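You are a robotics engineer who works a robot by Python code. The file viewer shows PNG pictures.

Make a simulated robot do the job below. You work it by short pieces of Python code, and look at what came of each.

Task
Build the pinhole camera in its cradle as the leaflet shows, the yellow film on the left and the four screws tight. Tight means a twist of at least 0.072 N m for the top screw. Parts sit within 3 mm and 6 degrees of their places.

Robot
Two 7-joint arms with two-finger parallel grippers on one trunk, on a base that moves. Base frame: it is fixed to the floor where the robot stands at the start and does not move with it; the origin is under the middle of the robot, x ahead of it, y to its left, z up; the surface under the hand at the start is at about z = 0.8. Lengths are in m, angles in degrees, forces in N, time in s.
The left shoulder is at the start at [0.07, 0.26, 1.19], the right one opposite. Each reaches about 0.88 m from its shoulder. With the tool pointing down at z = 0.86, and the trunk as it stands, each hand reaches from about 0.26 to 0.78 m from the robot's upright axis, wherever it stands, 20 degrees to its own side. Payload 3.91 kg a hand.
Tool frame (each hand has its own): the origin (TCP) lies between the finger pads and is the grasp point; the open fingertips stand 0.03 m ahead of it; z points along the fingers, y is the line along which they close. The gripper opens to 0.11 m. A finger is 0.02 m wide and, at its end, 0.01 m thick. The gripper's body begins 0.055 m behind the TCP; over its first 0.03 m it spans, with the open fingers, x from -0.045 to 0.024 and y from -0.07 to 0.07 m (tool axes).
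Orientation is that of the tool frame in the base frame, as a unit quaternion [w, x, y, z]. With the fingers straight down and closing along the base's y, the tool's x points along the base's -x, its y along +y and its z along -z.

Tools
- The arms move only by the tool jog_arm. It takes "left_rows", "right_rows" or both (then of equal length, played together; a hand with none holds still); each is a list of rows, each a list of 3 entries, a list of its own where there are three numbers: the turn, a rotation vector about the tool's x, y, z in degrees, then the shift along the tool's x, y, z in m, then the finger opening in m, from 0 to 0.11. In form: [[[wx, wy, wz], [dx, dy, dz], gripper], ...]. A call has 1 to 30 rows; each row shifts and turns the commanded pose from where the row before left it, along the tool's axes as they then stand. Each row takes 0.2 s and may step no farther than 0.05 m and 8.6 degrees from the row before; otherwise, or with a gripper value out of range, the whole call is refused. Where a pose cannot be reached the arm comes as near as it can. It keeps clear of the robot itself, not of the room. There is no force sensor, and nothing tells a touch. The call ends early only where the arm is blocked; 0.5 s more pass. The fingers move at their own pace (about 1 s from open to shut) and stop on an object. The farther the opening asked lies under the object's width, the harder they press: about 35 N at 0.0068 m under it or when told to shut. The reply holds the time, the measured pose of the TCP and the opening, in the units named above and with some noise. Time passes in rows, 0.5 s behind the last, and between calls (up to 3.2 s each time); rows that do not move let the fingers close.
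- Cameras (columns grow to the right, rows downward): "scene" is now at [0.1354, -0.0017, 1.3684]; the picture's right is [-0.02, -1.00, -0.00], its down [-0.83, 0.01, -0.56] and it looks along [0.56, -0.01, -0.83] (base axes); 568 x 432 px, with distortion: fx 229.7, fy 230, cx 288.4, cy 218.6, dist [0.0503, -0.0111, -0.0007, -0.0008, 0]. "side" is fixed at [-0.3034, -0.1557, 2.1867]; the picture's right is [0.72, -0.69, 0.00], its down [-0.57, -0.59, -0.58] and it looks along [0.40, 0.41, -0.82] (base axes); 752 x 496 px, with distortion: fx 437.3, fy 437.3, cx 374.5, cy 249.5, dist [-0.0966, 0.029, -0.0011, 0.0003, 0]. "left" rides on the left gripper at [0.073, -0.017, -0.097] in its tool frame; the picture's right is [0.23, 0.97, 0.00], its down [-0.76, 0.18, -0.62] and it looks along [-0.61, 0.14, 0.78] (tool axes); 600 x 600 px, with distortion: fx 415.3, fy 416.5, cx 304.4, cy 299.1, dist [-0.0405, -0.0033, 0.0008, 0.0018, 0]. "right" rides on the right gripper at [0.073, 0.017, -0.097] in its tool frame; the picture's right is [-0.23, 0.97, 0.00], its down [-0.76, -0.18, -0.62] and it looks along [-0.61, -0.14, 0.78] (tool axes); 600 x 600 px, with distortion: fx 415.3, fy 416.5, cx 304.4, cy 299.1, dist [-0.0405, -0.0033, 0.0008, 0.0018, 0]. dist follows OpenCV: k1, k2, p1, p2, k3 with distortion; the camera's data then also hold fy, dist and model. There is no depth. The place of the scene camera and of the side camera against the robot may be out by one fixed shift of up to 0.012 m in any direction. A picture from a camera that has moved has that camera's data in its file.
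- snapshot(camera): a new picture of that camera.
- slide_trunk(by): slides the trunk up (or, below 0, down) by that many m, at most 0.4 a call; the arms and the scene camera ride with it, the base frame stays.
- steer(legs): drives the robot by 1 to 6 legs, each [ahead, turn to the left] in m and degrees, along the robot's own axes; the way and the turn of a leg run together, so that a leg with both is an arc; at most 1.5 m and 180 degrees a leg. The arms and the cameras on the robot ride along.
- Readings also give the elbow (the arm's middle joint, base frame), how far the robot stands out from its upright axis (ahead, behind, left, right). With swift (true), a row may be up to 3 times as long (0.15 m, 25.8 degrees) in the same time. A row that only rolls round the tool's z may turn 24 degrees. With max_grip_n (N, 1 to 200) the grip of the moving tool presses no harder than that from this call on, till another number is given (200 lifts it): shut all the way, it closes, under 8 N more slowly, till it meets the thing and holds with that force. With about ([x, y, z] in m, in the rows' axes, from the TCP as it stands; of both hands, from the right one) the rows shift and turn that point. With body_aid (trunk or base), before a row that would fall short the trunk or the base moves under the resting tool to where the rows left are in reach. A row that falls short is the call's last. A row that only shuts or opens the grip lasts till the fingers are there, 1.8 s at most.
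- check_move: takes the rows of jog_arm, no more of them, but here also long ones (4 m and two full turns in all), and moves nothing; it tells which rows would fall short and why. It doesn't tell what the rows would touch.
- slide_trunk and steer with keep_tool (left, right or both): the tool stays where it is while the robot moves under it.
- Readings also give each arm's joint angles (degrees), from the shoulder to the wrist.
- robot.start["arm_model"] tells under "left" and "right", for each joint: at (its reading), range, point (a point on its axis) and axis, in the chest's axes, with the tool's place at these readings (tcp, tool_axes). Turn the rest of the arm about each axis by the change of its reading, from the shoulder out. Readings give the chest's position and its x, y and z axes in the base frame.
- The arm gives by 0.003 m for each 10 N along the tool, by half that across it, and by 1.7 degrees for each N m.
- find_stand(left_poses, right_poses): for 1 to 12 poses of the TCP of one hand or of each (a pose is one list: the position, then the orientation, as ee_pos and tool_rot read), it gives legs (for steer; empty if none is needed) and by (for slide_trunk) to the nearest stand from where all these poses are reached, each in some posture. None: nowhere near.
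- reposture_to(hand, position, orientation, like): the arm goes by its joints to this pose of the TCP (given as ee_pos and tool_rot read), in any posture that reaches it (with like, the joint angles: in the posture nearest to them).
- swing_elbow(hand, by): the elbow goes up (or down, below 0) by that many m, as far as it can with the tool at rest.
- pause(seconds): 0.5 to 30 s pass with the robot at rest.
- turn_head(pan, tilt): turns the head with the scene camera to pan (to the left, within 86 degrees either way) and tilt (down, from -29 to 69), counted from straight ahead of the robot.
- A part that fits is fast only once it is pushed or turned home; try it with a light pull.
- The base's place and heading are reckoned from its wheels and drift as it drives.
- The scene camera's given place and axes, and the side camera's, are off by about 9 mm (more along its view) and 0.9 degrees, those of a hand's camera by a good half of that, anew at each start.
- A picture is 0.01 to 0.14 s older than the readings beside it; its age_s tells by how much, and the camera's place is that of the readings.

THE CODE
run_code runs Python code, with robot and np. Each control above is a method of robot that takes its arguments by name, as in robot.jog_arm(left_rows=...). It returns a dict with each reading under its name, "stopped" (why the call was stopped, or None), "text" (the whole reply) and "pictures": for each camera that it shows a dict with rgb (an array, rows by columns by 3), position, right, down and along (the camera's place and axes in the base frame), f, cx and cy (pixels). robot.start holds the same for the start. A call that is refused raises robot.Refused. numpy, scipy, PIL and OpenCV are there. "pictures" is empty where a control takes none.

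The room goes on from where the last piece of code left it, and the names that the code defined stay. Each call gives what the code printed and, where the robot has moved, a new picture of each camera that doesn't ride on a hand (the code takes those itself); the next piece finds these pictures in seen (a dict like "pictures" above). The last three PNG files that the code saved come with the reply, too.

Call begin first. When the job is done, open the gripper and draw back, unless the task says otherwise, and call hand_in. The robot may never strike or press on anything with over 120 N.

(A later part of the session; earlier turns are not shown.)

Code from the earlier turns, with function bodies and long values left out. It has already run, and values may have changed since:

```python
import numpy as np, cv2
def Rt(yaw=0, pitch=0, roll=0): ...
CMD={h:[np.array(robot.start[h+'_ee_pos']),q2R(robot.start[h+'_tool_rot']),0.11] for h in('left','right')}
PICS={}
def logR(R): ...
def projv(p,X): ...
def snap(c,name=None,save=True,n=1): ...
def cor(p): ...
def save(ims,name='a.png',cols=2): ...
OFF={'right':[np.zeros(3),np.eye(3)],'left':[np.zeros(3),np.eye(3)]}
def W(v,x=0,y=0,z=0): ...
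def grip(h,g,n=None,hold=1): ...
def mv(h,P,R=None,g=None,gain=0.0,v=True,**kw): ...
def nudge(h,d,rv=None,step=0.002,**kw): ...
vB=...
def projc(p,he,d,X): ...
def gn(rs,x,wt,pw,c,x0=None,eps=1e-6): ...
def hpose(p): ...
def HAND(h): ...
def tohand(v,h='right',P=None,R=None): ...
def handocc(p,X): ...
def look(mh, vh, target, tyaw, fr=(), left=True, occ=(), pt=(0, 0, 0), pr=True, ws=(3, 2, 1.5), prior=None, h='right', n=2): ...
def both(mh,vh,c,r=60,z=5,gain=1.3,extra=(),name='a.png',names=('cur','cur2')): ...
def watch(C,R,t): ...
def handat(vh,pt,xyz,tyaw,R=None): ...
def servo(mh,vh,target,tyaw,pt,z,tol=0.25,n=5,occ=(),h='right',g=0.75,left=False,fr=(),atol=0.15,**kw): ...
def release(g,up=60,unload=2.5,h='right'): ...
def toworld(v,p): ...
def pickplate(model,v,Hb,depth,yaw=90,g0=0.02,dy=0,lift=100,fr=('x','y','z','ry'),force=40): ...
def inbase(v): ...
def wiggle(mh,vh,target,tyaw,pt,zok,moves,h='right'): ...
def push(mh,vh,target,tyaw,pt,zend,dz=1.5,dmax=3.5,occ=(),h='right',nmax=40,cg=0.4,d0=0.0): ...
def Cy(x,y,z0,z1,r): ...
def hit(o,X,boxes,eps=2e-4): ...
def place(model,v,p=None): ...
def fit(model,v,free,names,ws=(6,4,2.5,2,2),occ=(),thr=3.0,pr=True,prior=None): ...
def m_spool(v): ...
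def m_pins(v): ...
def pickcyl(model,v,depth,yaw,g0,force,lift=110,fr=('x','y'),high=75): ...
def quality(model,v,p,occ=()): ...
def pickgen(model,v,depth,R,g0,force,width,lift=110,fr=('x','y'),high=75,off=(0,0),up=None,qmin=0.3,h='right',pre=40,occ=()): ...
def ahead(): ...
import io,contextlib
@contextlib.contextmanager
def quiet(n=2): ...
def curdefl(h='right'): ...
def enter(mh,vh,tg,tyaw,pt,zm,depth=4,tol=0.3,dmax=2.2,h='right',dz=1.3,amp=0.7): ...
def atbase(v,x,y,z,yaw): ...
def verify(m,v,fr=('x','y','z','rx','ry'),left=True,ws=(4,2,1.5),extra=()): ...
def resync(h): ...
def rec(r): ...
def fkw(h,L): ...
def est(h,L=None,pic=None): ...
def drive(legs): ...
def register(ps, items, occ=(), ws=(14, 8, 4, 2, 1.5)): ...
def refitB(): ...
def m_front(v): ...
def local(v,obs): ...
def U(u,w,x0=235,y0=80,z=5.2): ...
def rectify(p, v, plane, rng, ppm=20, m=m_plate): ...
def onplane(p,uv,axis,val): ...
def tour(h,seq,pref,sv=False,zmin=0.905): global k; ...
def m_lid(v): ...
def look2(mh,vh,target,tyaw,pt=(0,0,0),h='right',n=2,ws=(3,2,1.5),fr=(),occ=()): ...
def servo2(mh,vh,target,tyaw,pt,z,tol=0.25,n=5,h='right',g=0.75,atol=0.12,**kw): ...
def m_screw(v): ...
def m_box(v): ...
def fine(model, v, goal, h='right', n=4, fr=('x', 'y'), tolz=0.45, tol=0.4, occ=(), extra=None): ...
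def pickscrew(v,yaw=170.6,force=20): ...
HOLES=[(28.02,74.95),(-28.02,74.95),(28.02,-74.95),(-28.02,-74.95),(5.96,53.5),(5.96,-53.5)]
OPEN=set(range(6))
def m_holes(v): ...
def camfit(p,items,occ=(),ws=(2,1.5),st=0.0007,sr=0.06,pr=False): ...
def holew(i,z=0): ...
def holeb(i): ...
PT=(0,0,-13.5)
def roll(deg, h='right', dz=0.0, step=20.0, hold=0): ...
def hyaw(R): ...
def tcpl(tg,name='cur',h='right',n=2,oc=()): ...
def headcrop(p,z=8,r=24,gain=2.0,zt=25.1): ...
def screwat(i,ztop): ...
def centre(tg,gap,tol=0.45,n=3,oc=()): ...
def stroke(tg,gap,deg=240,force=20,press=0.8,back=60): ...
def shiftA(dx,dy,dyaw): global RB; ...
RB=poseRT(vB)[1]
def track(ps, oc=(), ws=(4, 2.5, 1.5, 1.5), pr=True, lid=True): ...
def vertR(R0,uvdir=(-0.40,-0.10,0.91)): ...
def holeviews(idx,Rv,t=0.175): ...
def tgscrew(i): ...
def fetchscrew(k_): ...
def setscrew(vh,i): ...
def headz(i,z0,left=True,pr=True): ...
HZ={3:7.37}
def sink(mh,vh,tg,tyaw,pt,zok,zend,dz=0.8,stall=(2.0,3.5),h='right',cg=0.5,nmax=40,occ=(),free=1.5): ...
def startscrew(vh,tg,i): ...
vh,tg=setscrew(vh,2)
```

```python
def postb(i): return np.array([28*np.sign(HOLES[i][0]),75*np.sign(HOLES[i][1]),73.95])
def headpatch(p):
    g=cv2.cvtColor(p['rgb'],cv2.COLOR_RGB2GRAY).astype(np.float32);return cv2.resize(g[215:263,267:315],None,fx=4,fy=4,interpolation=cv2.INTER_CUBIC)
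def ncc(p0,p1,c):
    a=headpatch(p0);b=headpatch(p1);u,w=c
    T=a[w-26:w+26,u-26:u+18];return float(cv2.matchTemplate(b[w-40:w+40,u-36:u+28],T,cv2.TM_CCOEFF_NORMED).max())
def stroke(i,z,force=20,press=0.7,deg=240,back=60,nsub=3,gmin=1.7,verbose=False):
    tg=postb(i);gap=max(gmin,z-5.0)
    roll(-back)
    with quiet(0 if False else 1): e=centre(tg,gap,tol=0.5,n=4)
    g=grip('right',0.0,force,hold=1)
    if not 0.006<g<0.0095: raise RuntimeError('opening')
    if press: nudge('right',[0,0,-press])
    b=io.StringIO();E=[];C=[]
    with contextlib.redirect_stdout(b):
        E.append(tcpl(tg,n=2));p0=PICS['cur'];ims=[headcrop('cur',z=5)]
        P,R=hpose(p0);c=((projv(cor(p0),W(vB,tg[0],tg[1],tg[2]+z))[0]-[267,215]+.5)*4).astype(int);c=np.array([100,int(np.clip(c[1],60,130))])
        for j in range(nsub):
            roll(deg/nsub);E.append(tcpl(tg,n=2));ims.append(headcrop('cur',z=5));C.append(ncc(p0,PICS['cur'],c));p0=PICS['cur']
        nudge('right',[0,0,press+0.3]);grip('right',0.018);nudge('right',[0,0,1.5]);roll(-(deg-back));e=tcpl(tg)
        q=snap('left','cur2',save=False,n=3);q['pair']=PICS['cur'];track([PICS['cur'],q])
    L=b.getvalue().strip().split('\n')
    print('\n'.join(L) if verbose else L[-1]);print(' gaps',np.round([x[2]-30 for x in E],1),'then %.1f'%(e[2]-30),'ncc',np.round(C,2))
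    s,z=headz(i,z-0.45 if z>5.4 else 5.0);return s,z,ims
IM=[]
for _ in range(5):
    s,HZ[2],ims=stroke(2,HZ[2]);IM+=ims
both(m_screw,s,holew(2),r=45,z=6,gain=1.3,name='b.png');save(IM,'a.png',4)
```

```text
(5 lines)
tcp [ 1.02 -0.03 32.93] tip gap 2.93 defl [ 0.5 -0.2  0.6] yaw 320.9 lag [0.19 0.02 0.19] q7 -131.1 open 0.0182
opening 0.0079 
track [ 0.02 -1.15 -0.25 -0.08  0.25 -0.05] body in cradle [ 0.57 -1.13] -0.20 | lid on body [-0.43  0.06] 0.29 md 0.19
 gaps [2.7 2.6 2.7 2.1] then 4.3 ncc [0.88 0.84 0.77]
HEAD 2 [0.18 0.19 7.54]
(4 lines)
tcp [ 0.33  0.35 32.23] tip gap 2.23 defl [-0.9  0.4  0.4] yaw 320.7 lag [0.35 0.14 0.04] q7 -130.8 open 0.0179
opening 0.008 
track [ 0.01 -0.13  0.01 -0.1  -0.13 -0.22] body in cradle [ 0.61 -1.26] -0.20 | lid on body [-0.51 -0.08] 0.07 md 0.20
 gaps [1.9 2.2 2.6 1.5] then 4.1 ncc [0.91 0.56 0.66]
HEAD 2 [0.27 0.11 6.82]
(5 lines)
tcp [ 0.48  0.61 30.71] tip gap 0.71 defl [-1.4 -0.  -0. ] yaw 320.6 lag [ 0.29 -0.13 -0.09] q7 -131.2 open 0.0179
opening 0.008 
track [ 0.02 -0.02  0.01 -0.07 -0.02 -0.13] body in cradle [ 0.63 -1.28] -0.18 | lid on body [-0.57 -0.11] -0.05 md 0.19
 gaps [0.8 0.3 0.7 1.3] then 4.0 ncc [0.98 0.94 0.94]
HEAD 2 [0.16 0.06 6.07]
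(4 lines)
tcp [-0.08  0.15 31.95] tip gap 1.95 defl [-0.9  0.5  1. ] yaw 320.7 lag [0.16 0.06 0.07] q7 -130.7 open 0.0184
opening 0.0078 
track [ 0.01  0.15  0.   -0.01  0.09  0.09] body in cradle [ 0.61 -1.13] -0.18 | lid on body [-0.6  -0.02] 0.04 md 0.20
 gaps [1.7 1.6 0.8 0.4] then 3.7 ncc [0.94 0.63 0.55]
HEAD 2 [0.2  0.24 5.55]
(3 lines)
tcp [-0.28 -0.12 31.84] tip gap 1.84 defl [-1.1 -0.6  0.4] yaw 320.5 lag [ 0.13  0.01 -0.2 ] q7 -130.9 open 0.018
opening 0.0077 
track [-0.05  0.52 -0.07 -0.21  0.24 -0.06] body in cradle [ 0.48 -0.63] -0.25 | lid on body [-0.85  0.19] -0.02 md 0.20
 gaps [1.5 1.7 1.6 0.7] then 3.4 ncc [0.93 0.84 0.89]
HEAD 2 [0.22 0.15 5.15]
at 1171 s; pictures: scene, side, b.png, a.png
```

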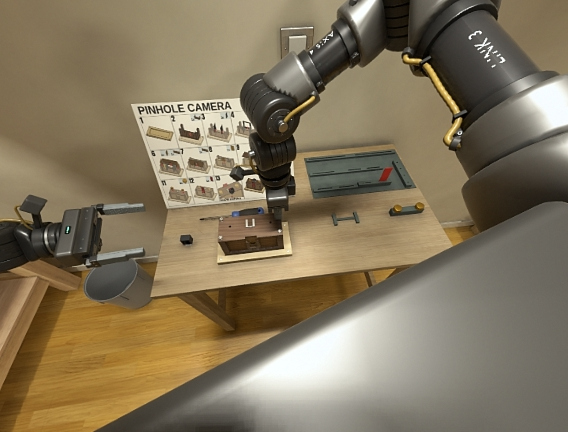

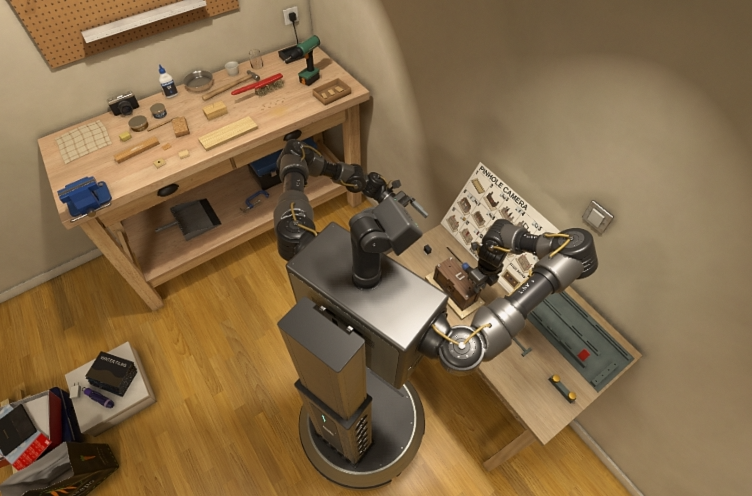

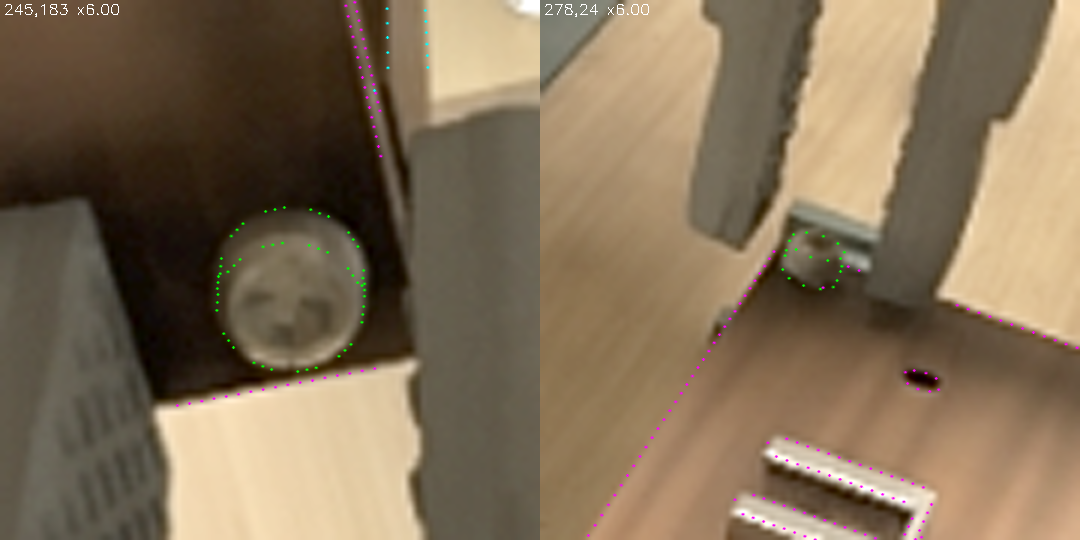

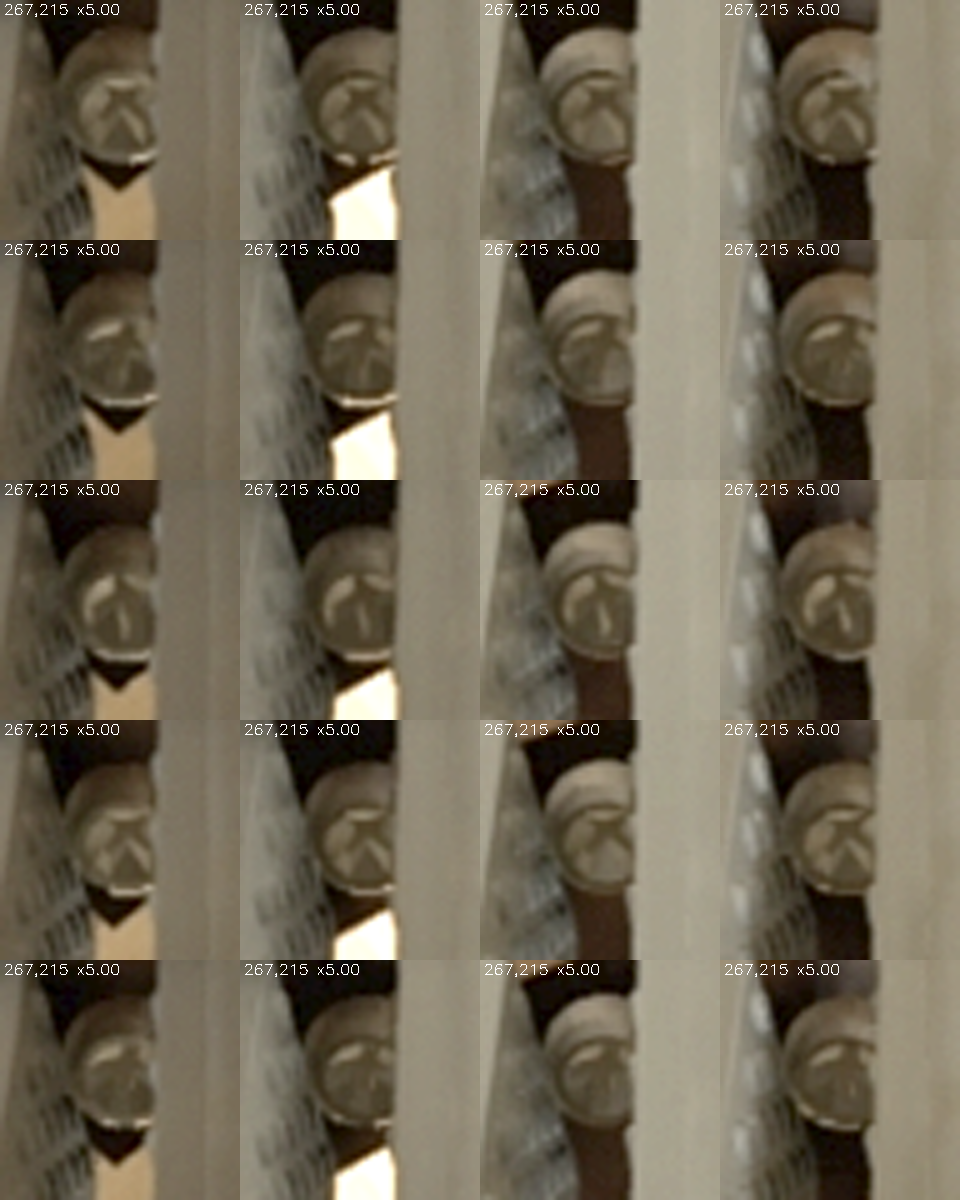

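```python
def goscrew(i,z):
    nudge('right',[0,0,10],step=0.004);nudge('right',[0,0,15],step=0.01)
    tg=postb(i);mv('right',W(vB,tg[0],tg[1],tg[2]+58),Rt(260.6),0.018,step=0.03,gain=0.5,v=False)
    mv('right',W(vB,tg[0],tg[1],tg[2]+43),step=0.005,gain=0.3,v=False)
    with quiet(1): centre(tg,10,tol=0.7,n=2)
    nudge('right',[0,0,-5],step=0.002)
    with quiet(1): tcpl(tg)
    return headz(i,z)
s,HZ[3]=goscrew(3,HZ[3]);IM=[]
for _ in range(5):
    if HZ[3]<5.85: break
    s,HZ[3],ims=stroke(3,HZ[3],gmin=2.0);IM+=ims
both(m_screw,s,holew(3),r=45,z=6,gain=1.3,name='b.png');save(IM,'a.png',4)
```

```text
(3 lines)
tcp [ 0.63  0.37 40.6 ] tip gap 10.60 defl [0.2 0.6 0.6] yaw 260.5 lag [ 0.01  0.06 -0.04] q7 -59.7 open 0.0178
(1 lines)
tcp [-0.21 -0.21 35.87] tip gap 5.87 defl [-0.6 -0.   0.9] yaw 260.5 lag [-0.05  0.02 -0.04] q7 -59.8 open 0.0178
HEAD 3 [-0.09  0.07  6.85]
(4 lines)
tcp [ 0.18  0.38 32.19] tip gap 2.19 defl [-1.3  0.3  0.4] yaw 320.8 lag [0.29 0.19 0.19] q7 -119.9 open 0.0178
opening 0.0082 
track [-0.02 -0.33  0.32  0.01  0.15  0.18] body in cradle [ 0.52 -0.95] 0.07 | lid on body [-0.86  0.34] 0.15 md 0.18
 gaps [2.3 1.9 2.3 1.6] then 4.1 ncc [0.96 0.95 0.95]
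HEAD 3 [0.09 0.01 6.07]
(4 lines)
tcp [ 0.42  0.29 31.88] tip gap 1.88 defl [-0.1 -0.1  0.3] yaw 320.6 lag [ 0.1  -0.05  0.02] q7 -120.7 open 0.018
opening 0.008 
track [-0.23  0.03  0.24 -0.14 -0.35 -0.14] body in cradle [ 0.28 -0.95] 0.31 | lid on body [-0.94 -0.03] 0.01 md 0.19
 gaps [1.8 1.2 1.6 1. ] then 4.0 ncc [0.94 0.85 0.82]
HEAD 3 [-0.22 -0.02  5.74]
at 1202 s; pictures: scene, side, b.png, a.png
```

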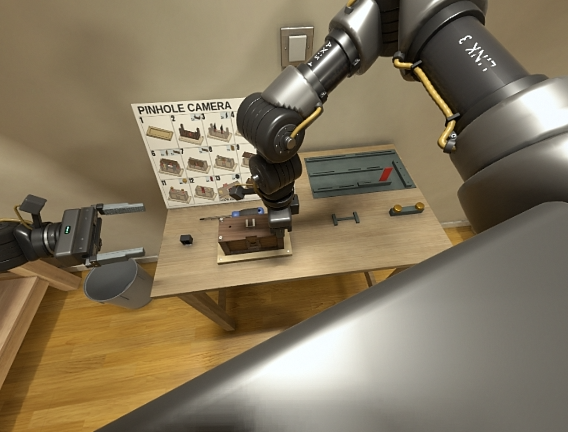

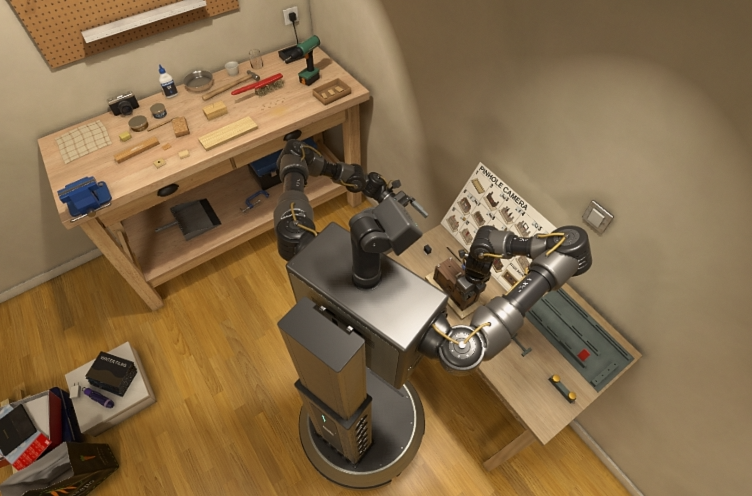

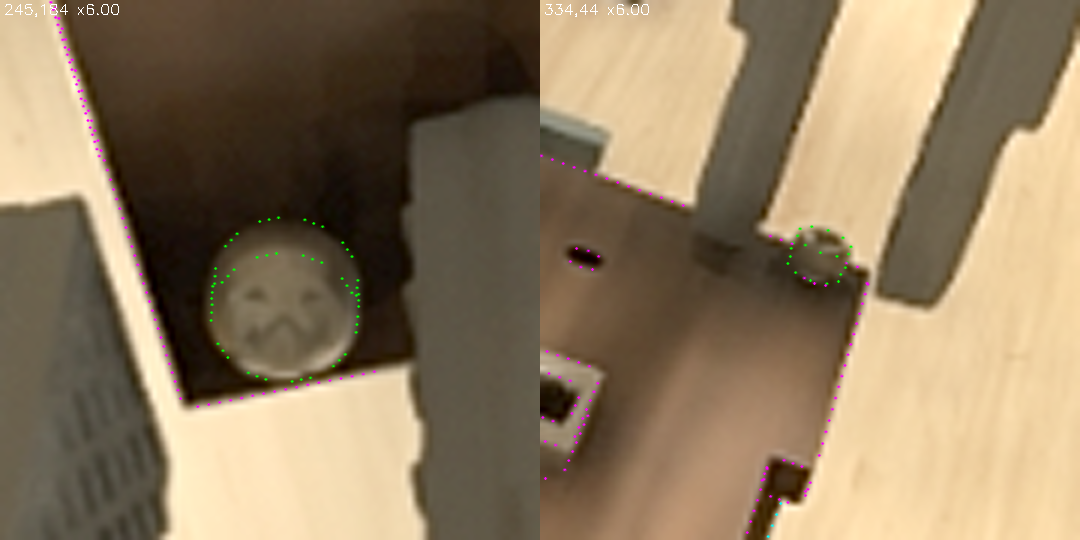

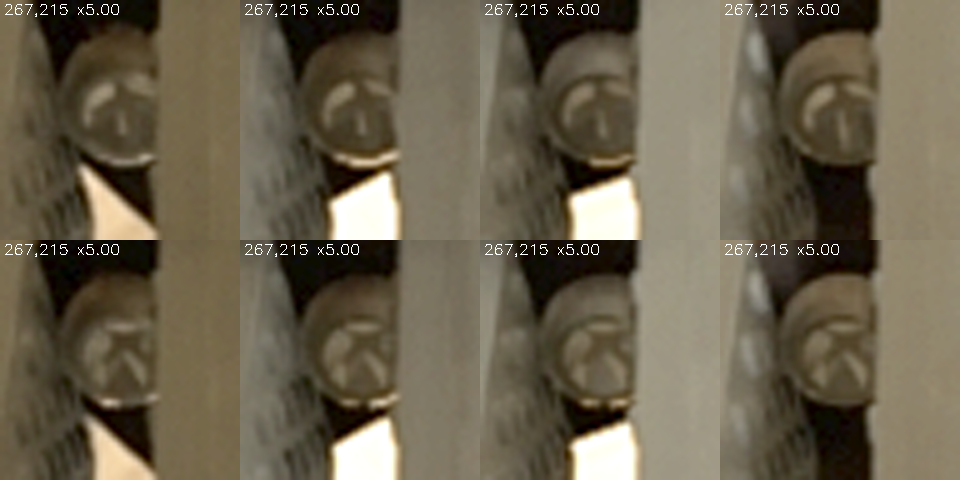

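```python
s,HZ[0]=goscrew(0,HZ[0]);IM=[]
for _ in range(5):
    if HZ[0]<5.85: break
    s,HZ[0],ims=stroke(0,HZ[0],gmin=2.0);IM+=ims
both(m_screw,s,holew(0),r=45,z=6,gain=1.3,name='b.png');save(IM,'a.png',4)
```

```text
(3 lines)
tcp [ 0.77  0.53 41.39] tip gap 11.39 defl [1.9 0.5 1.1] yaw 260.5 lag [ 0.   -0.01 -0.1 ] q7 -70.4 open 0.0181
(1 lines)
tcp [ 0.43  1.11 35.99] tip gap 5.99 defl [1.5 1.  0.7] yaw 260.5 lag [ 0.05 -0.01 -0.09] q7 -70.5 open 0.0181
HEAD 0 [0.07 0.1  7.8 ]
(4 lines)
tcp [-0.47 -0.23 33.13] tip gap 3.13 defl [ 0.2 -0.2  1.1] yaw 320.8 lag [0.11 0.18 0.17] q7 -127.4 open 0.0181
opening 0.0083 
track [ 0.46  0.28 -0.24 -0.25 -0.12 -0.29] body in cradle [ 0.69 -0.61] 0.07 | lid on body [-1.17 -0.19] -0.28 md 0.21
 gaps [3.7 3.4 2.5 2.2] then 5.8 ncc [0.92 0.77 0.83]
HEAD 0 [0.09 0.12 7.51]
(3 lines)
tcp [ 0.07  0.33 32.38] tip gap 2.38 defl [1.  0.5 1.3] yaw 320.6 lag [ 0.13 -0.05  0.02] q7 -126.8 open 0.0182
opening 0.0081 
track [-0.01  0.05 -0.11  0.19 -0.38  0.11] body in cradle [ 0.67 -0.56] -0.04 | lid on body [-0.92 -0.54] -0.17 md 0.18
 gaps [2.3 1.9 2.  1.3] then 2.9 ncc [0.95 0.83 0.89]
HEAD 0 [0.12 0.15 7.02]
(5 lines)
tcp [ 0.45 -0.07 33.01] tip gap 3.01 defl [ 0.9 -0.   1.4] yaw 320.6 lag [ 0.22 -0.08  0.03] q7 -126.8 open 0.0179
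opening 0.0082 
track [ 0.06  0.08 -0.   -0.1   0.08 -0.02] body in cradle [ 0.72 -0.47] -0.04 | lid on body [-1.03 -0.48] -0.19 md 0.19
 gaps [3.1 2.1 2.3 1.8] then 5.2 ncc [0.93 0.96 0.97]
HEAD 0 [0.08 0.1  6.4 ]
(3 lines)
tcp [-0.31 -0.34 32.02] tip gap 2.02 defl [ 0.8 -0.2  1.2] yaw 320.7 lag [ 0.2  -0.12  0.09] q7 -126.2 open 0.0182
opening 0.0077 
track [-0.45  0.01  0.33 -0.03  0.05 -0.07] body in cradle [ 0.27 -0.53] 0.29 | lid on body [-1.07 -0.44] -0.26 md 0.19
 gaps [2.8 2.1 2.2 1.7] then 4.1 ncc [0.87 0.61 0.61]
HEAD 0 [0.15 0.17 5.99]
(5 lines)
tcp [-0.2  -0.01 31.56] tip gap 1.56 defl [0.8 0.3 1.5] yaw 320.9 lag [ 0.27 -0.05  0.27] q7 -126.2 open 0.0175
opening 0.008 
track [ 0.6   0.59 -0.14 -0.02  0.14  0.02] body in cradle [0.77 0.14] 0.15 | lid on body [-1.11 -0.3 ] -0.24 md 0.20
 gaps [1.6 1.1 1.1 0.7] then 1.5 ncc [0.95 0.9  0.92]
HEAD 0 [0.07 0.13 5.51]
at 1271 s; pictures: scene, side, b.png, a.png
```

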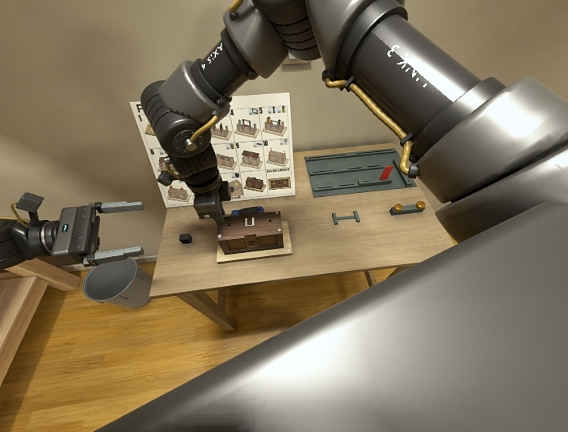

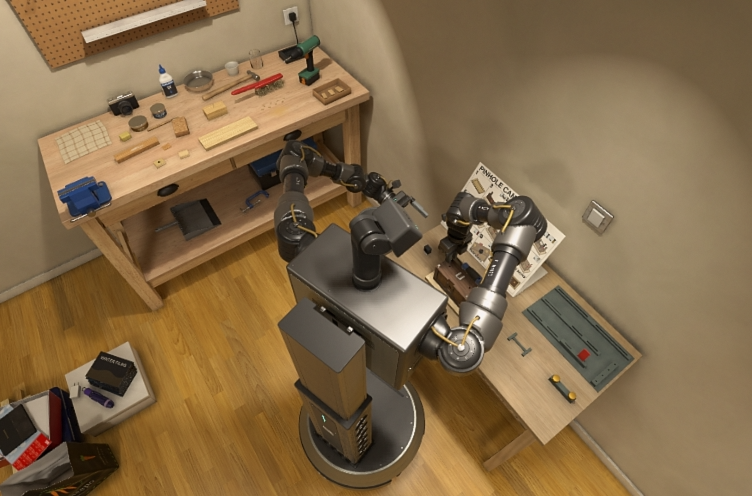

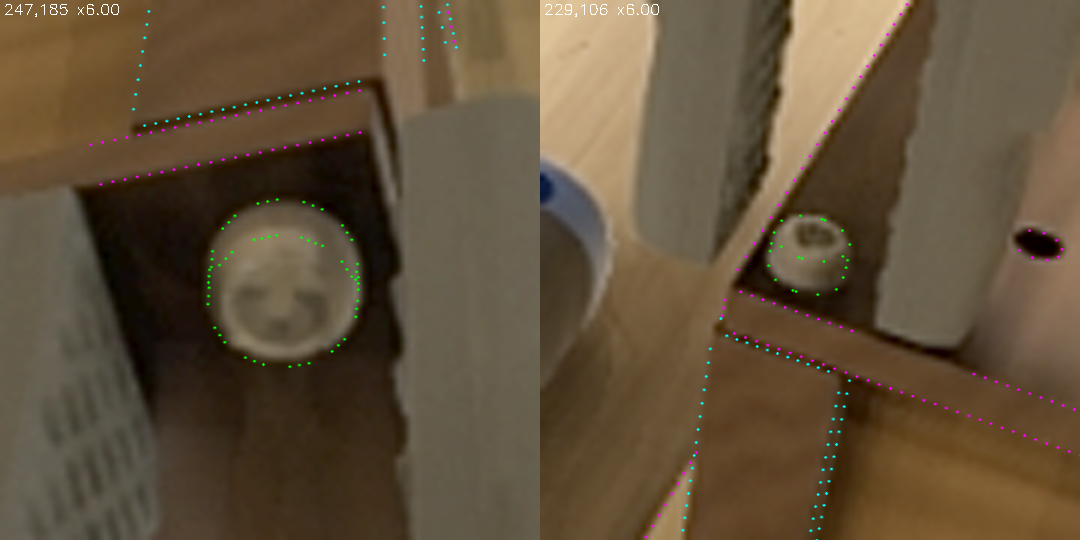

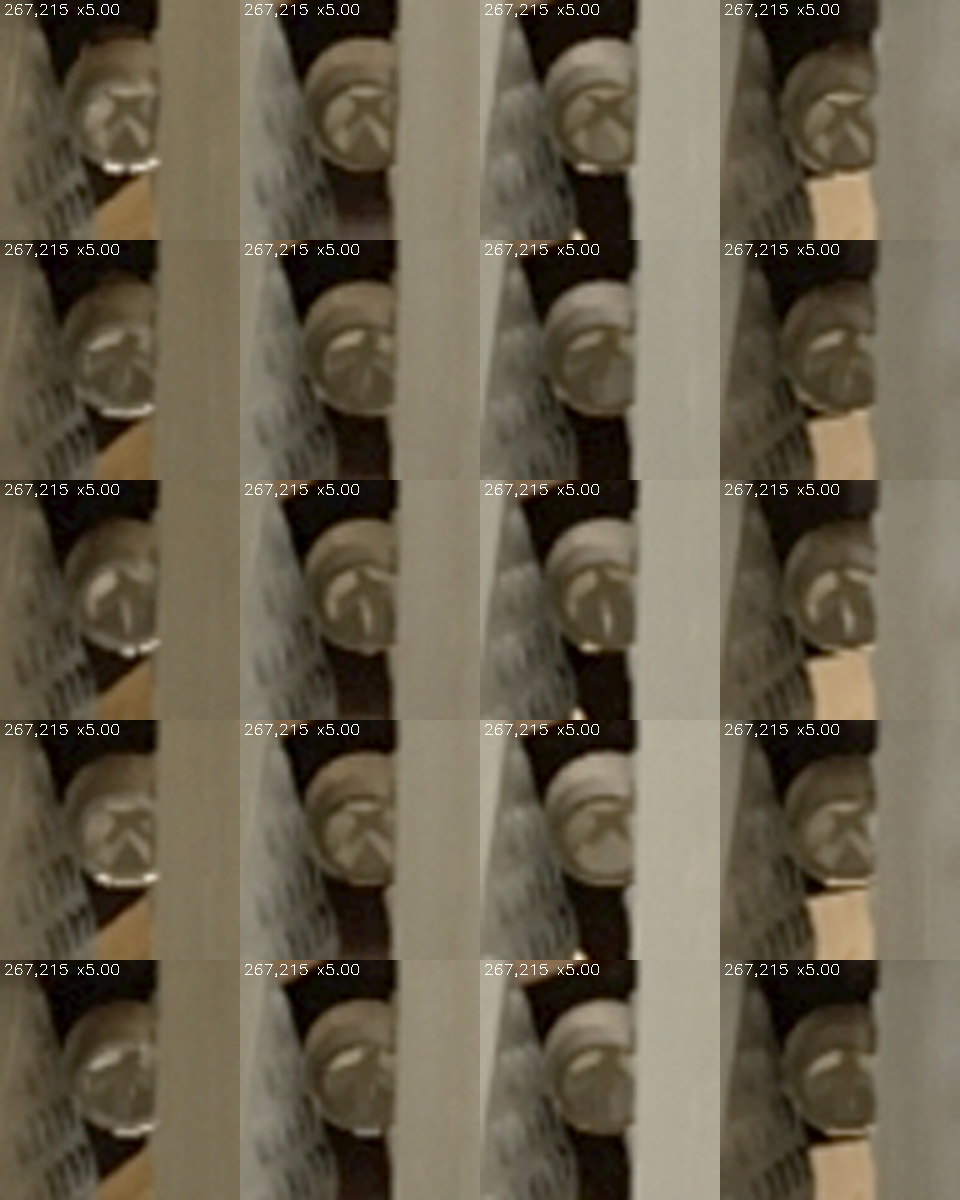

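```python
s,HZ[1]=goscrew(1,HZ[1]);IM=[];TURN={2:1380,3:1140,0:1380,1:180}
for _ in range(5):
    if HZ[1]<5.7: break
    s,HZ[1],ims=stroke(1,HZ[1],gmin=2.0);IM+=ims;TURN[1]+=240
both(m_screw,s,holew(1),r=45,z=6,gain=1.3,name='b.png');save(IM,'a.png',4);print(TURN,HZ)
```

```text
(3 lines)
tcp [ 0.02  0.22 41.32] tip gap 11.32 defl [0.9 0.4 1.2] yaw 260.7 lag [ 0.04 -0.01  0.09] q7 -57.4 open 0.0178
(1 lines)
tcp [-0.18 -0.43 36.42] tip gap 6.42 defl [ 0.7 -0.2  1.3] yaw 260.7 lag [ 0.04 -0.01  0.08] q7 -57.6 open 0.0178
HEAD 1 [0.   0.19 7.78]
(3 lines)
tcp [ 0.06  0.36 32.81] tip gap 2.81 defl [ 1.2 -0.2 -0.1] yaw 320.8 lag [-0.    0.03  0.17] q7 -116.2 open 0.0178
opening 0.0081 
track [-0.2  -0.01 -0.29 -0.38  0.06 -0.18] body in cradle [0.57 0.09] -0.14 | lid on body [-1.5  -0.29] -0.42 md 0.23
 gaps [2.9 2.8 2.7 3.6] then 6.6 ncc [0.96 0.63 0.09]
HEAD 1 [-0.13  0.16  7.13]
(3 lines)
tcp [-0.    0.04 32.21] tip gap 2.21 defl [ 1.3 -0.4  0.4] yaw 320.8 lag [-0.04 -0.23  0.15] q7 -116.2 open 0.0178
opening 0.0079 
track [-0.12  0.03 -0.07  0.3  -0.16  0.17] body in cradle [0.45 0.1 ] -0.21 | lid on body [-1.18 -0.4 ] -0.24 md 0.19
 gaps [2.  1.9 2.2 2.5] then 3.4 ncc [0.95 0.75 0.38]
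HEAD 1 [-0.1   0.15  6.93]
(5 lines)
tcp [ 0.75  0.5  31.99] tip gap 1.99 defl [ 2.1 -0.1  0.9] yaw 320.7 lag [-0.17 -0.27  0.06] q7 -117.0 open 0.0179
opening 0.0082 
track [-0.42 -0.75 -0.25  0.41 -0.41  0.26] body in cradle [ 0.16 -0.71] -0.45 | lid on body [-0.7  -0.73] 0.01 md 0.20
 gaps [2.  2.2 1.9 2. ] then 4.3 ncc [0.91 0.95 0.65]
HEAD 1 [-0.06  0.2   6.61]
(5 lines)
tcp [ 0.84  0.06 30.99] tip gap 0.99 defl [ 1.4 -0.3  0.7] yaw 320.7 lag [-0.05  0.01  0.06] q7 -116.8 open 0.0177
opening 0.008 
track [ 0.06 -0.12 -0.01 -0.15  0.26  0.1 ] body in cradle [ 0.24 -0.82] -0.47 | lid on body [-0.9  -0.51] 0.11 md 0.19
 gaps [0.6 0.8 1.  0.8] then 3.4 ncc [0.9  0.47 0.08]
HEAD 1 [0.   0.14 6.09]
(4 lines)
tcp [-0.2   0.37 32.09] tip gap 2.09 defl [1.1 0.1 0.4] yaw 320.7 lag [-0.02  0.03  0.09] q7 -117.2 open 0.0179
opening 0.0079 
track [-0.13  0.09 -0.06  0.04 -0.13 -0.07] body in cradle [ 0.1  -0.76] -0.53 | lid on body [-0.83 -0.63] 0.05 md 0.21
 gaps [2.  2.4 2.3 2.4] then 4.0 ncc [0.9  0.8  0.42]
HEAD 1 [-0.02  0.24  5.37]
{2: 1380, 3: 1140, 0: 1380, 1: 1380} {3: np.float64(5.739999999999995), 0: np.float64(5.509999999999991), 1: np.float64(5.36999999999999), 2: np.float64(5.1499999999999915)}
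at 1341 s; pictures: scene, side, b.png, a.png
```

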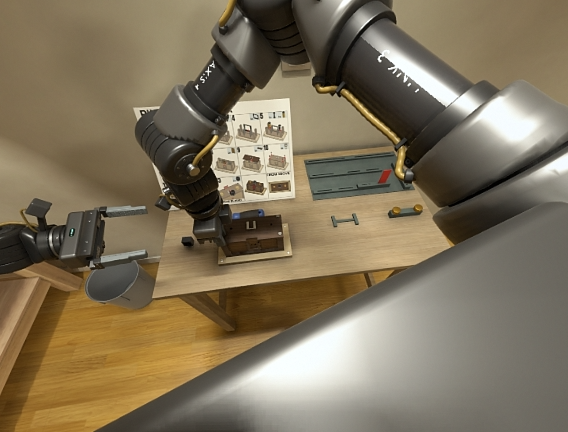

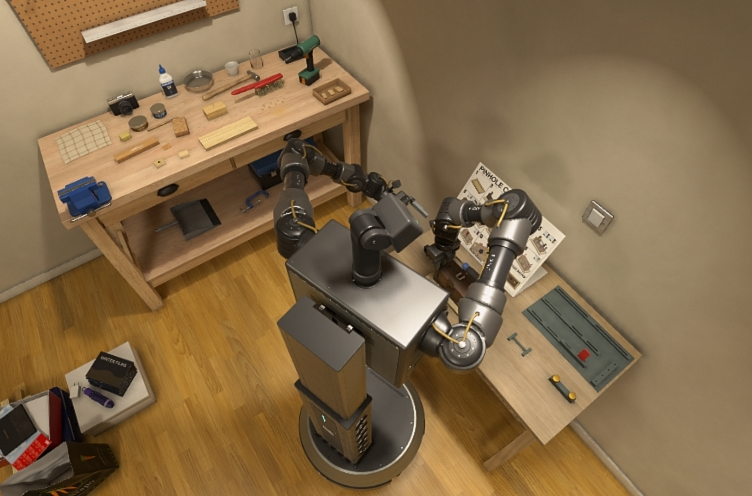

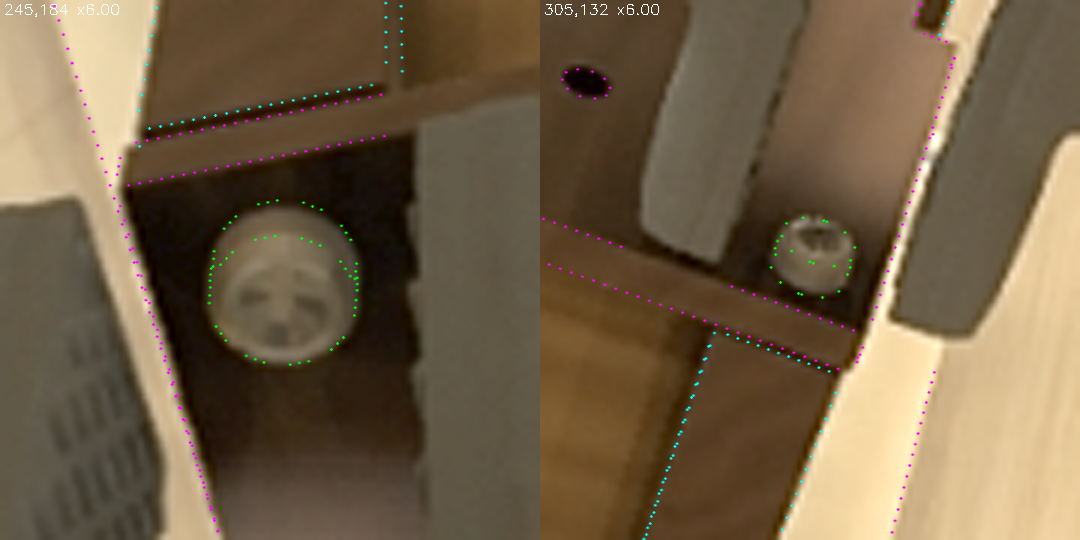

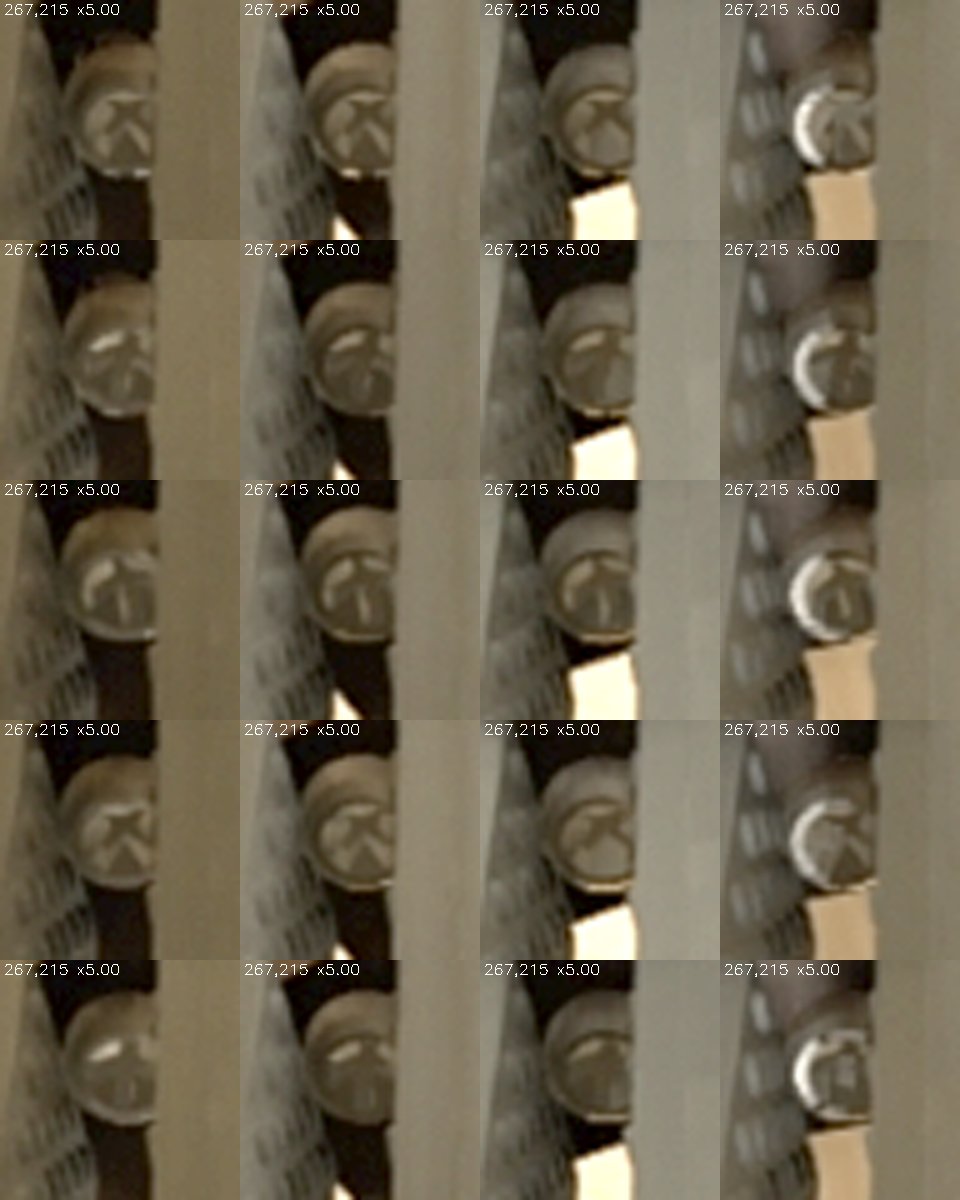

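```python
def squeeze(y,test=False):
    tq=np.array([0,y,73.95])
    mv('right',W(vB,0,y,135),Rt(260.6),0.095,gain=0.4,v=False,hold=2)
    mv('right',W(vB,0,y,118),step=0.005,gain=0.3,v=False)
    with quiet(1):
        e=tcpl(tq);nudge('right',RB@np.r_[-0.7*e[:2],18.5-e[2]],step=0.004);e=tcpl(tq)
        for _ in range(2):
            if abs(e[0])>0.45: nudge('right',RB@[-0.6*e[0],0,0]);e=tcpl(tq)
    grip('right',0.080,8);grip('right',0.0,8,hold=4)
    if test:
        for j in range(9):
            tcpl(tq,n=1);nudge('right',[0,0,-1.3],step=0.0007)
        tcpl(tq,n=1);nudge('right',[0,0,4],step=0.002)
    grip('right',0.092);tcpl(tq)
    q=snap('left','cur2',save=False,n=2);q['pair']=PICS['cur'];track([PICS['cur'],q])
    nudge('right',[0,0,32],step=0.006);nudge('right',[0,0,20],step=0.015)
nudge('right',[0,0,10],step=0.004);nudge('right',[0,0,20],step=0.01)
squeeze(74,True)
squeeze(-74)
```

```text
(4 lines)
tcp [-0.34  0.13 19.4 ] tip gap -10.60 defl [ 0.7 -0.2  0.5] yaw 260.6 lag [ 0.07 -0.04 -0.04] q7 -62.9 open 0.0955
opening 0.0808 
opening 0.0719 
tcp [-0.78  0.08 19.77] tip gap -10.23 defl [ 0.2 -0.2  0.8] yaw 260.6 lag [-0.09  0.07 -0.01] q7 -63.0 open 0.0719
tcp [-0.76  0.09 19.79] tip gap -10.21 defl [ 0.2 -0.2  2.2] yaw 260.6 lag [-0.09  0.07 -0.01] q7 -63.0 open 0.0719
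tcp [-0.78  0.06 19.78] tip gap -10.22 defl [ 0.2 -0.3  3.4] yaw 260.6 lag [-0.06  0.04 -0.03] q7 -63.0 open 0.0719
tcp [-0.79  0.12 19.5 ] tip gap -10.50 defl [ 0.2 -0.2  4.5] yaw 260.5 lag [-0.06  0.03 -0.1 ] q7 -63.0 open 0.072
tcp [-0.99  0.29 17.82] tip gap -12.18 defl [ 0.  -0.   4.1] yaw 260.4 lag [-0.    0.   -0.14] q7 -63.0 open 0.072
tcp [-1.01  0.55 16.21] tip gap -13.79 defl [0.  0.2 3.8] yaw 260.5 lag [-0.05  0.04 -0.07] q7 -63.1 open 0.072
tcp [-1.11  0.4  14.39] tip gap -15.61 defl [-0.1  0.1  3.3] yaw 260.5 lag [-0.06 -0.01 -0.08] q7 -63.1 open 0.0718
tcp [-1.02  0.45 14.41] tip gap -15.59 defl [-0.   0.1  4.6] yaw 260.5 lag [-0.07 -0.04 -0.07] q7 -63.3 open 0.0721
tcp [-0.93  0.44 13.63] tip gap -16.37 defl [0.1 0.1 5.1] yaw 260.5 lag [-0.15 -0.04 -0.11] q7 -63.3 open 0.0722
tcp [-1.02 -0.05 11.82] tip gap -18.18 defl [-0.  -0.4  4.6] yaw 260.5 lag [-0.1  -0.14 -0.06] q7 -63.4 open 0.0721
opening 0.092 
tcp [-0.22 -0.09 12.71] tip gap -17.29 defl [ 0.8 -0.4  1.5] yaw 260.4 lag [-0.15  0.02 -0.16] q7 -63.3 open 0.092
track [ 0.23 -0.13  0.36  0.7  -0.05 -0.21] body in cradle [ 0.35 -0.84] -0.17 | lid on body [-0.13 -0.56] -0.17 md 0.20
(2 lines)
tcp [-0.39 -0.02 17.47] tip gap -12.53 defl [-0.2 -0.7  0.2] yaw 260.5 lag [-0.11 -0.07 -0.08] q7 -66.2 open 0.0952
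opening 0.08 
opening 0.0723 
opening 0.0919 
tcp [ 0.06  0.18 17.33] tip gap -12.67 defl [ 0.2 -0.5  0.1] yaw 260.6 lag [-0.21  0.07  0.02] q7 -66.5 open 0.0919
track [ 0.27 -0.13  0.    0.14  0.23  0.19] body in cradle [ 0.63 -0.93] -0.16 | lid on body [-0.03 -0.31] 0.02 md 0.16
at 1372 s; pictures: scene, side
```

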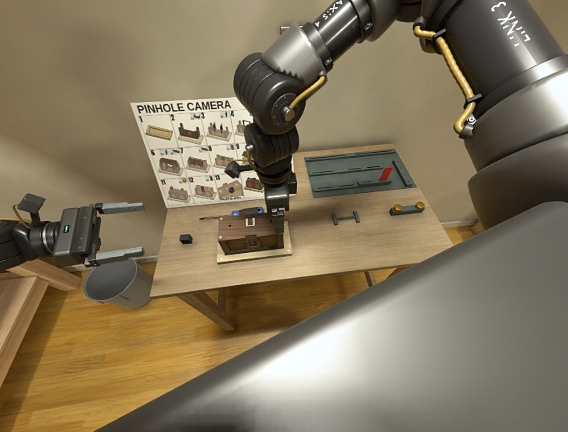

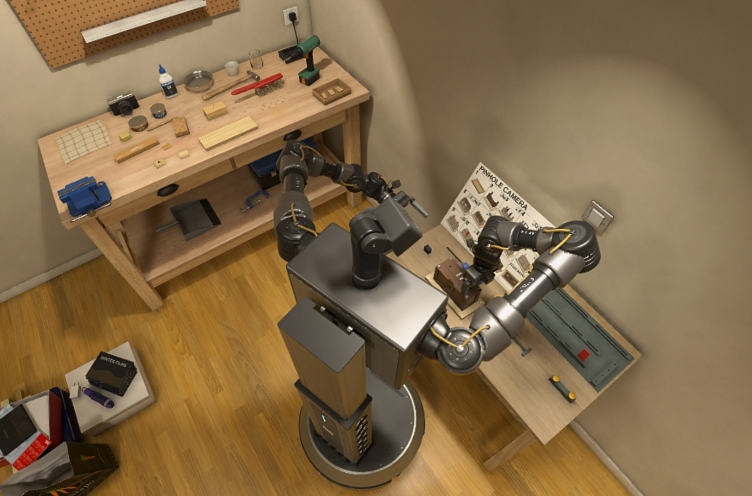

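```python
def tstroke(i,force=20,deg=240,back=60,sub=30,gap=1.7,press=0.3,dry=False,z=5.0):
    tg=postb(i);roll(-back)
    with quiet(1): e=centre(tg,gap,tol=0.4,n=6)
    if not dry:
        g=grip('right',0.0,force,hold=1)
        if not 0.006<g<0.0095: raise RuntimeError('opening')
        if press: nudge('right',[0,0,-press])
    b=io.StringIO();E=[];LG=[];ims=[];PS=[]
    def rd():
        E.append(tcpl(tg,n=3));p=PICS['cur'];PS.append(p);ims.append(headcrop('cur',z=6,r=18,zt=e[2]-z));LG.append(np.degrees(logR(hpose(p)[1].T@OFF['right'][1]@CMD['right'][1]))[2])
    with contextlib.redirect_stdout(b):
        rd()
        for j in range(int(round(deg/sub))): roll(sub);rd()
        if not dry: nudge('right',[0,0,press+0.3]);grip('right',0.018)
        nudge('right',[0,0,1.8]);roll(-(deg-back));e2=tcpl(tg)
        q=snap('left','cur2',save=False,n=3);q['pair']=PICS['cur'];track([PICS['cur'],q])
    print(b.getvalue().strip().split('\n')[-1]);print(' gaps',np.round([x[2]-30 for x in E],1),'then %.1f'%(e2[2]-30));print(' lag',np.round(LG,2))
    s,z=headz(i,z);return s,z,ims,np.array(LG),PS
s,HZ[2]=goscrew(2,5.2)
s,HZ[2],ims,lg1,PS=tstroke(2)
both(m_screw,s,holew(2),r=45,z=6,gain=1.3,name='b.png');save(ims,'a.png',5)
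```

```text
(3 lines)
tcp [-1.01  0.44 40.58] tip gap 10.58 defl [-0.5  0.2  0.3] yaw 260.7 lag [-0.07  0.21  0.07] q7 -70.8 open 0.0197
(1 lines)
tcp [-1.57  0.77 35.82] tip gap 5.82 defl [-1.1  0.5  0.6] yaw 260.7 lag [-0.12  0.22  0.07] q7 -70.9 open 0.0178
HEAD 2 [-0.01  0.24  4.97]
(7 lines)
tcp [-0.39  0.01 32.21] tip gap 2.21 defl [-1.3 -0.6  0.7] yaw 320.8 lag [ 0.03 -0.1   0.21] q7 -131.1 open 0.0178
opening 0.0076 
track [-0.04 -0.13 -0.04  0.3   0.02  0.02] body in cradle [ 0.61 -1.06] -0.21 | lid on body [ 0.27 -0.24] 0.04 md 0.18
 gaps [2.2 2.2 2.3 2.4 2.2 2.1 1.6 1.8 1.8] then 4.6
 lag [ 0.19  0.05  0.25  0.1   0.06 -0.02  0.15  0.21  0.14]
HEAD 2 [0.26 0.3  4.59]
at 1398 s; pictures: scene, side, b.png, a.png
```

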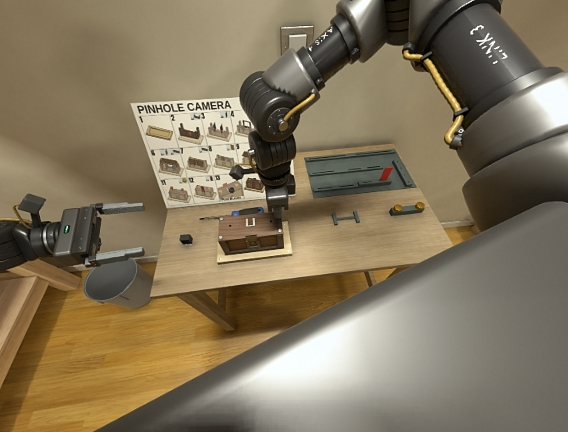

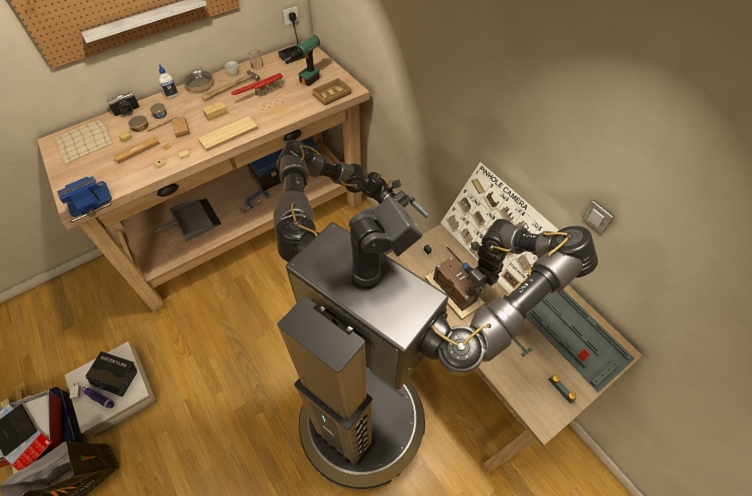

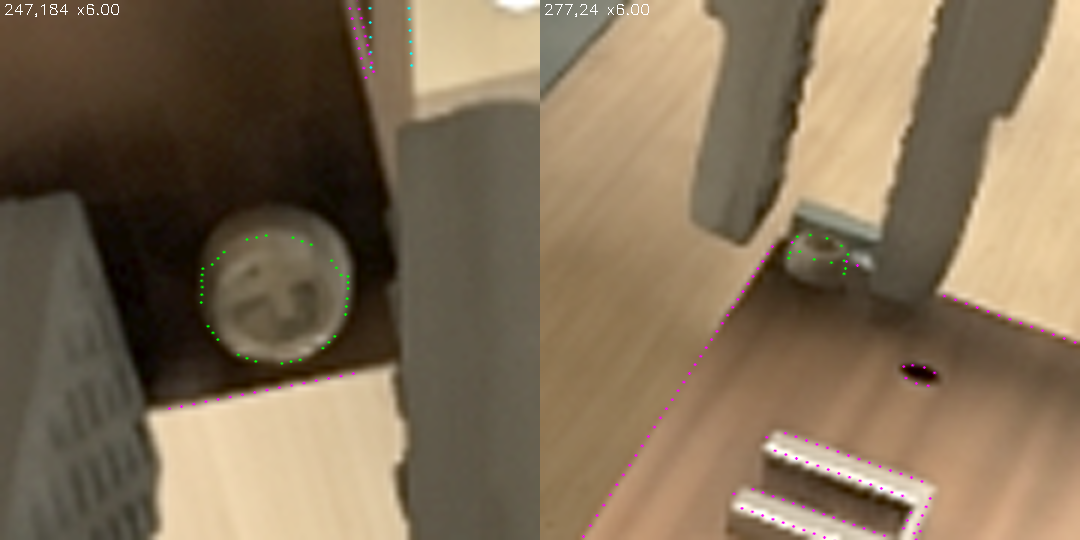

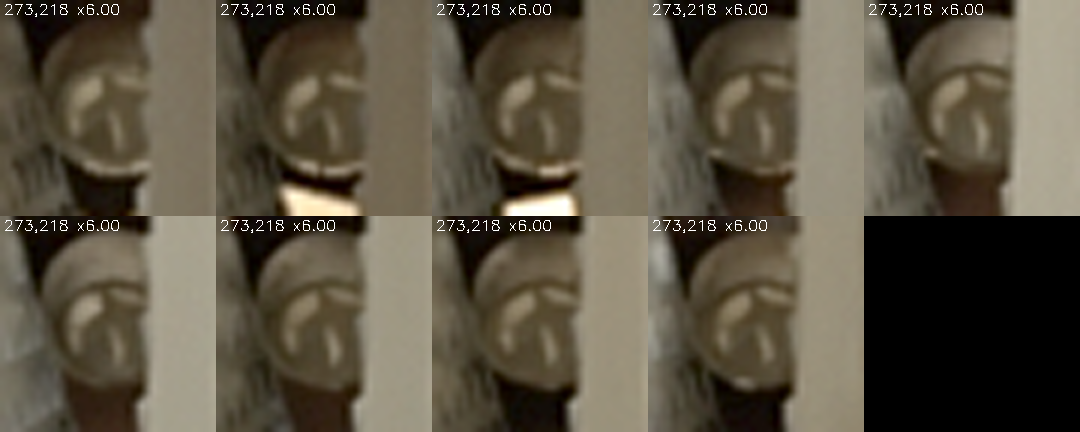

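```python
TURN[2]+=240
s,z,ims0,lg0,PS0=tstroke(2,dry=True,gap=3.0,z=4.6)
print('diff',np.round(lg1-lg0,2))
s,z,ims,lg2,PS=tstroke(2,force=8,deg=90,back=60,sub=30,z=4.6)
print('diff',np.round(lg2-lg0[:4],2))
save(ims,'a.png',5)
```

```text
(7 lines)
tcp [ 0.72 -0.53 32.68] tip gap 2.68 defl [-0.4 -0.4  0.6] yaw 320.6 lag [-0.14  0.02  0.  ] q7 -130.9 open 0.0175
track [ 0.02 -0.   -0.03 -0.03  0.1   0.08] body in cradle [ 0.63 -1.06] -0.24 | lid on body [ 0.23 -0.15] 0.11 md 0.19
 gaps [2.7 2.8 2.8 2.8 2.9 4.3 2.  1.3 1.6] then 4.6
 lag [ 0.   -0.09 -0.04  0.24 -0.11  0.21  0.3   0.04  0.31]
HEAD 2 [0.27 0.15 4.05]
diff [ 0.19  0.14  0.28 -0.14  0.17 -0.23 -0.15  0.16 -0.17]
(7 lines)
tcp [ 0.72 -0.73 31.07] tip gap 1.07 defl [-1.  -1.4  0.2] yaw 320.8 lag [ 0.12 -0.07  0.19] q7 -131.9 open 0.0175
opening 0.0078 
track [ 0.06  0.6   0.01  0.43 -0.12 -0.05] body in cradle [ 0.6  -0.46] -0.23 | lid on body [ 0.67 -0.19] 0.06 md 0.19
 gaps [0.9 1.2 1.3 1.9] then 4.7
 lag [0.19 0.01 0.14 0.06]
HEAD 2 [0.25 0.1  4.05]
diff [ 0.19  0.1   0.18 -0.18]
at 1424 s; pictures: scene, side, a.png
```

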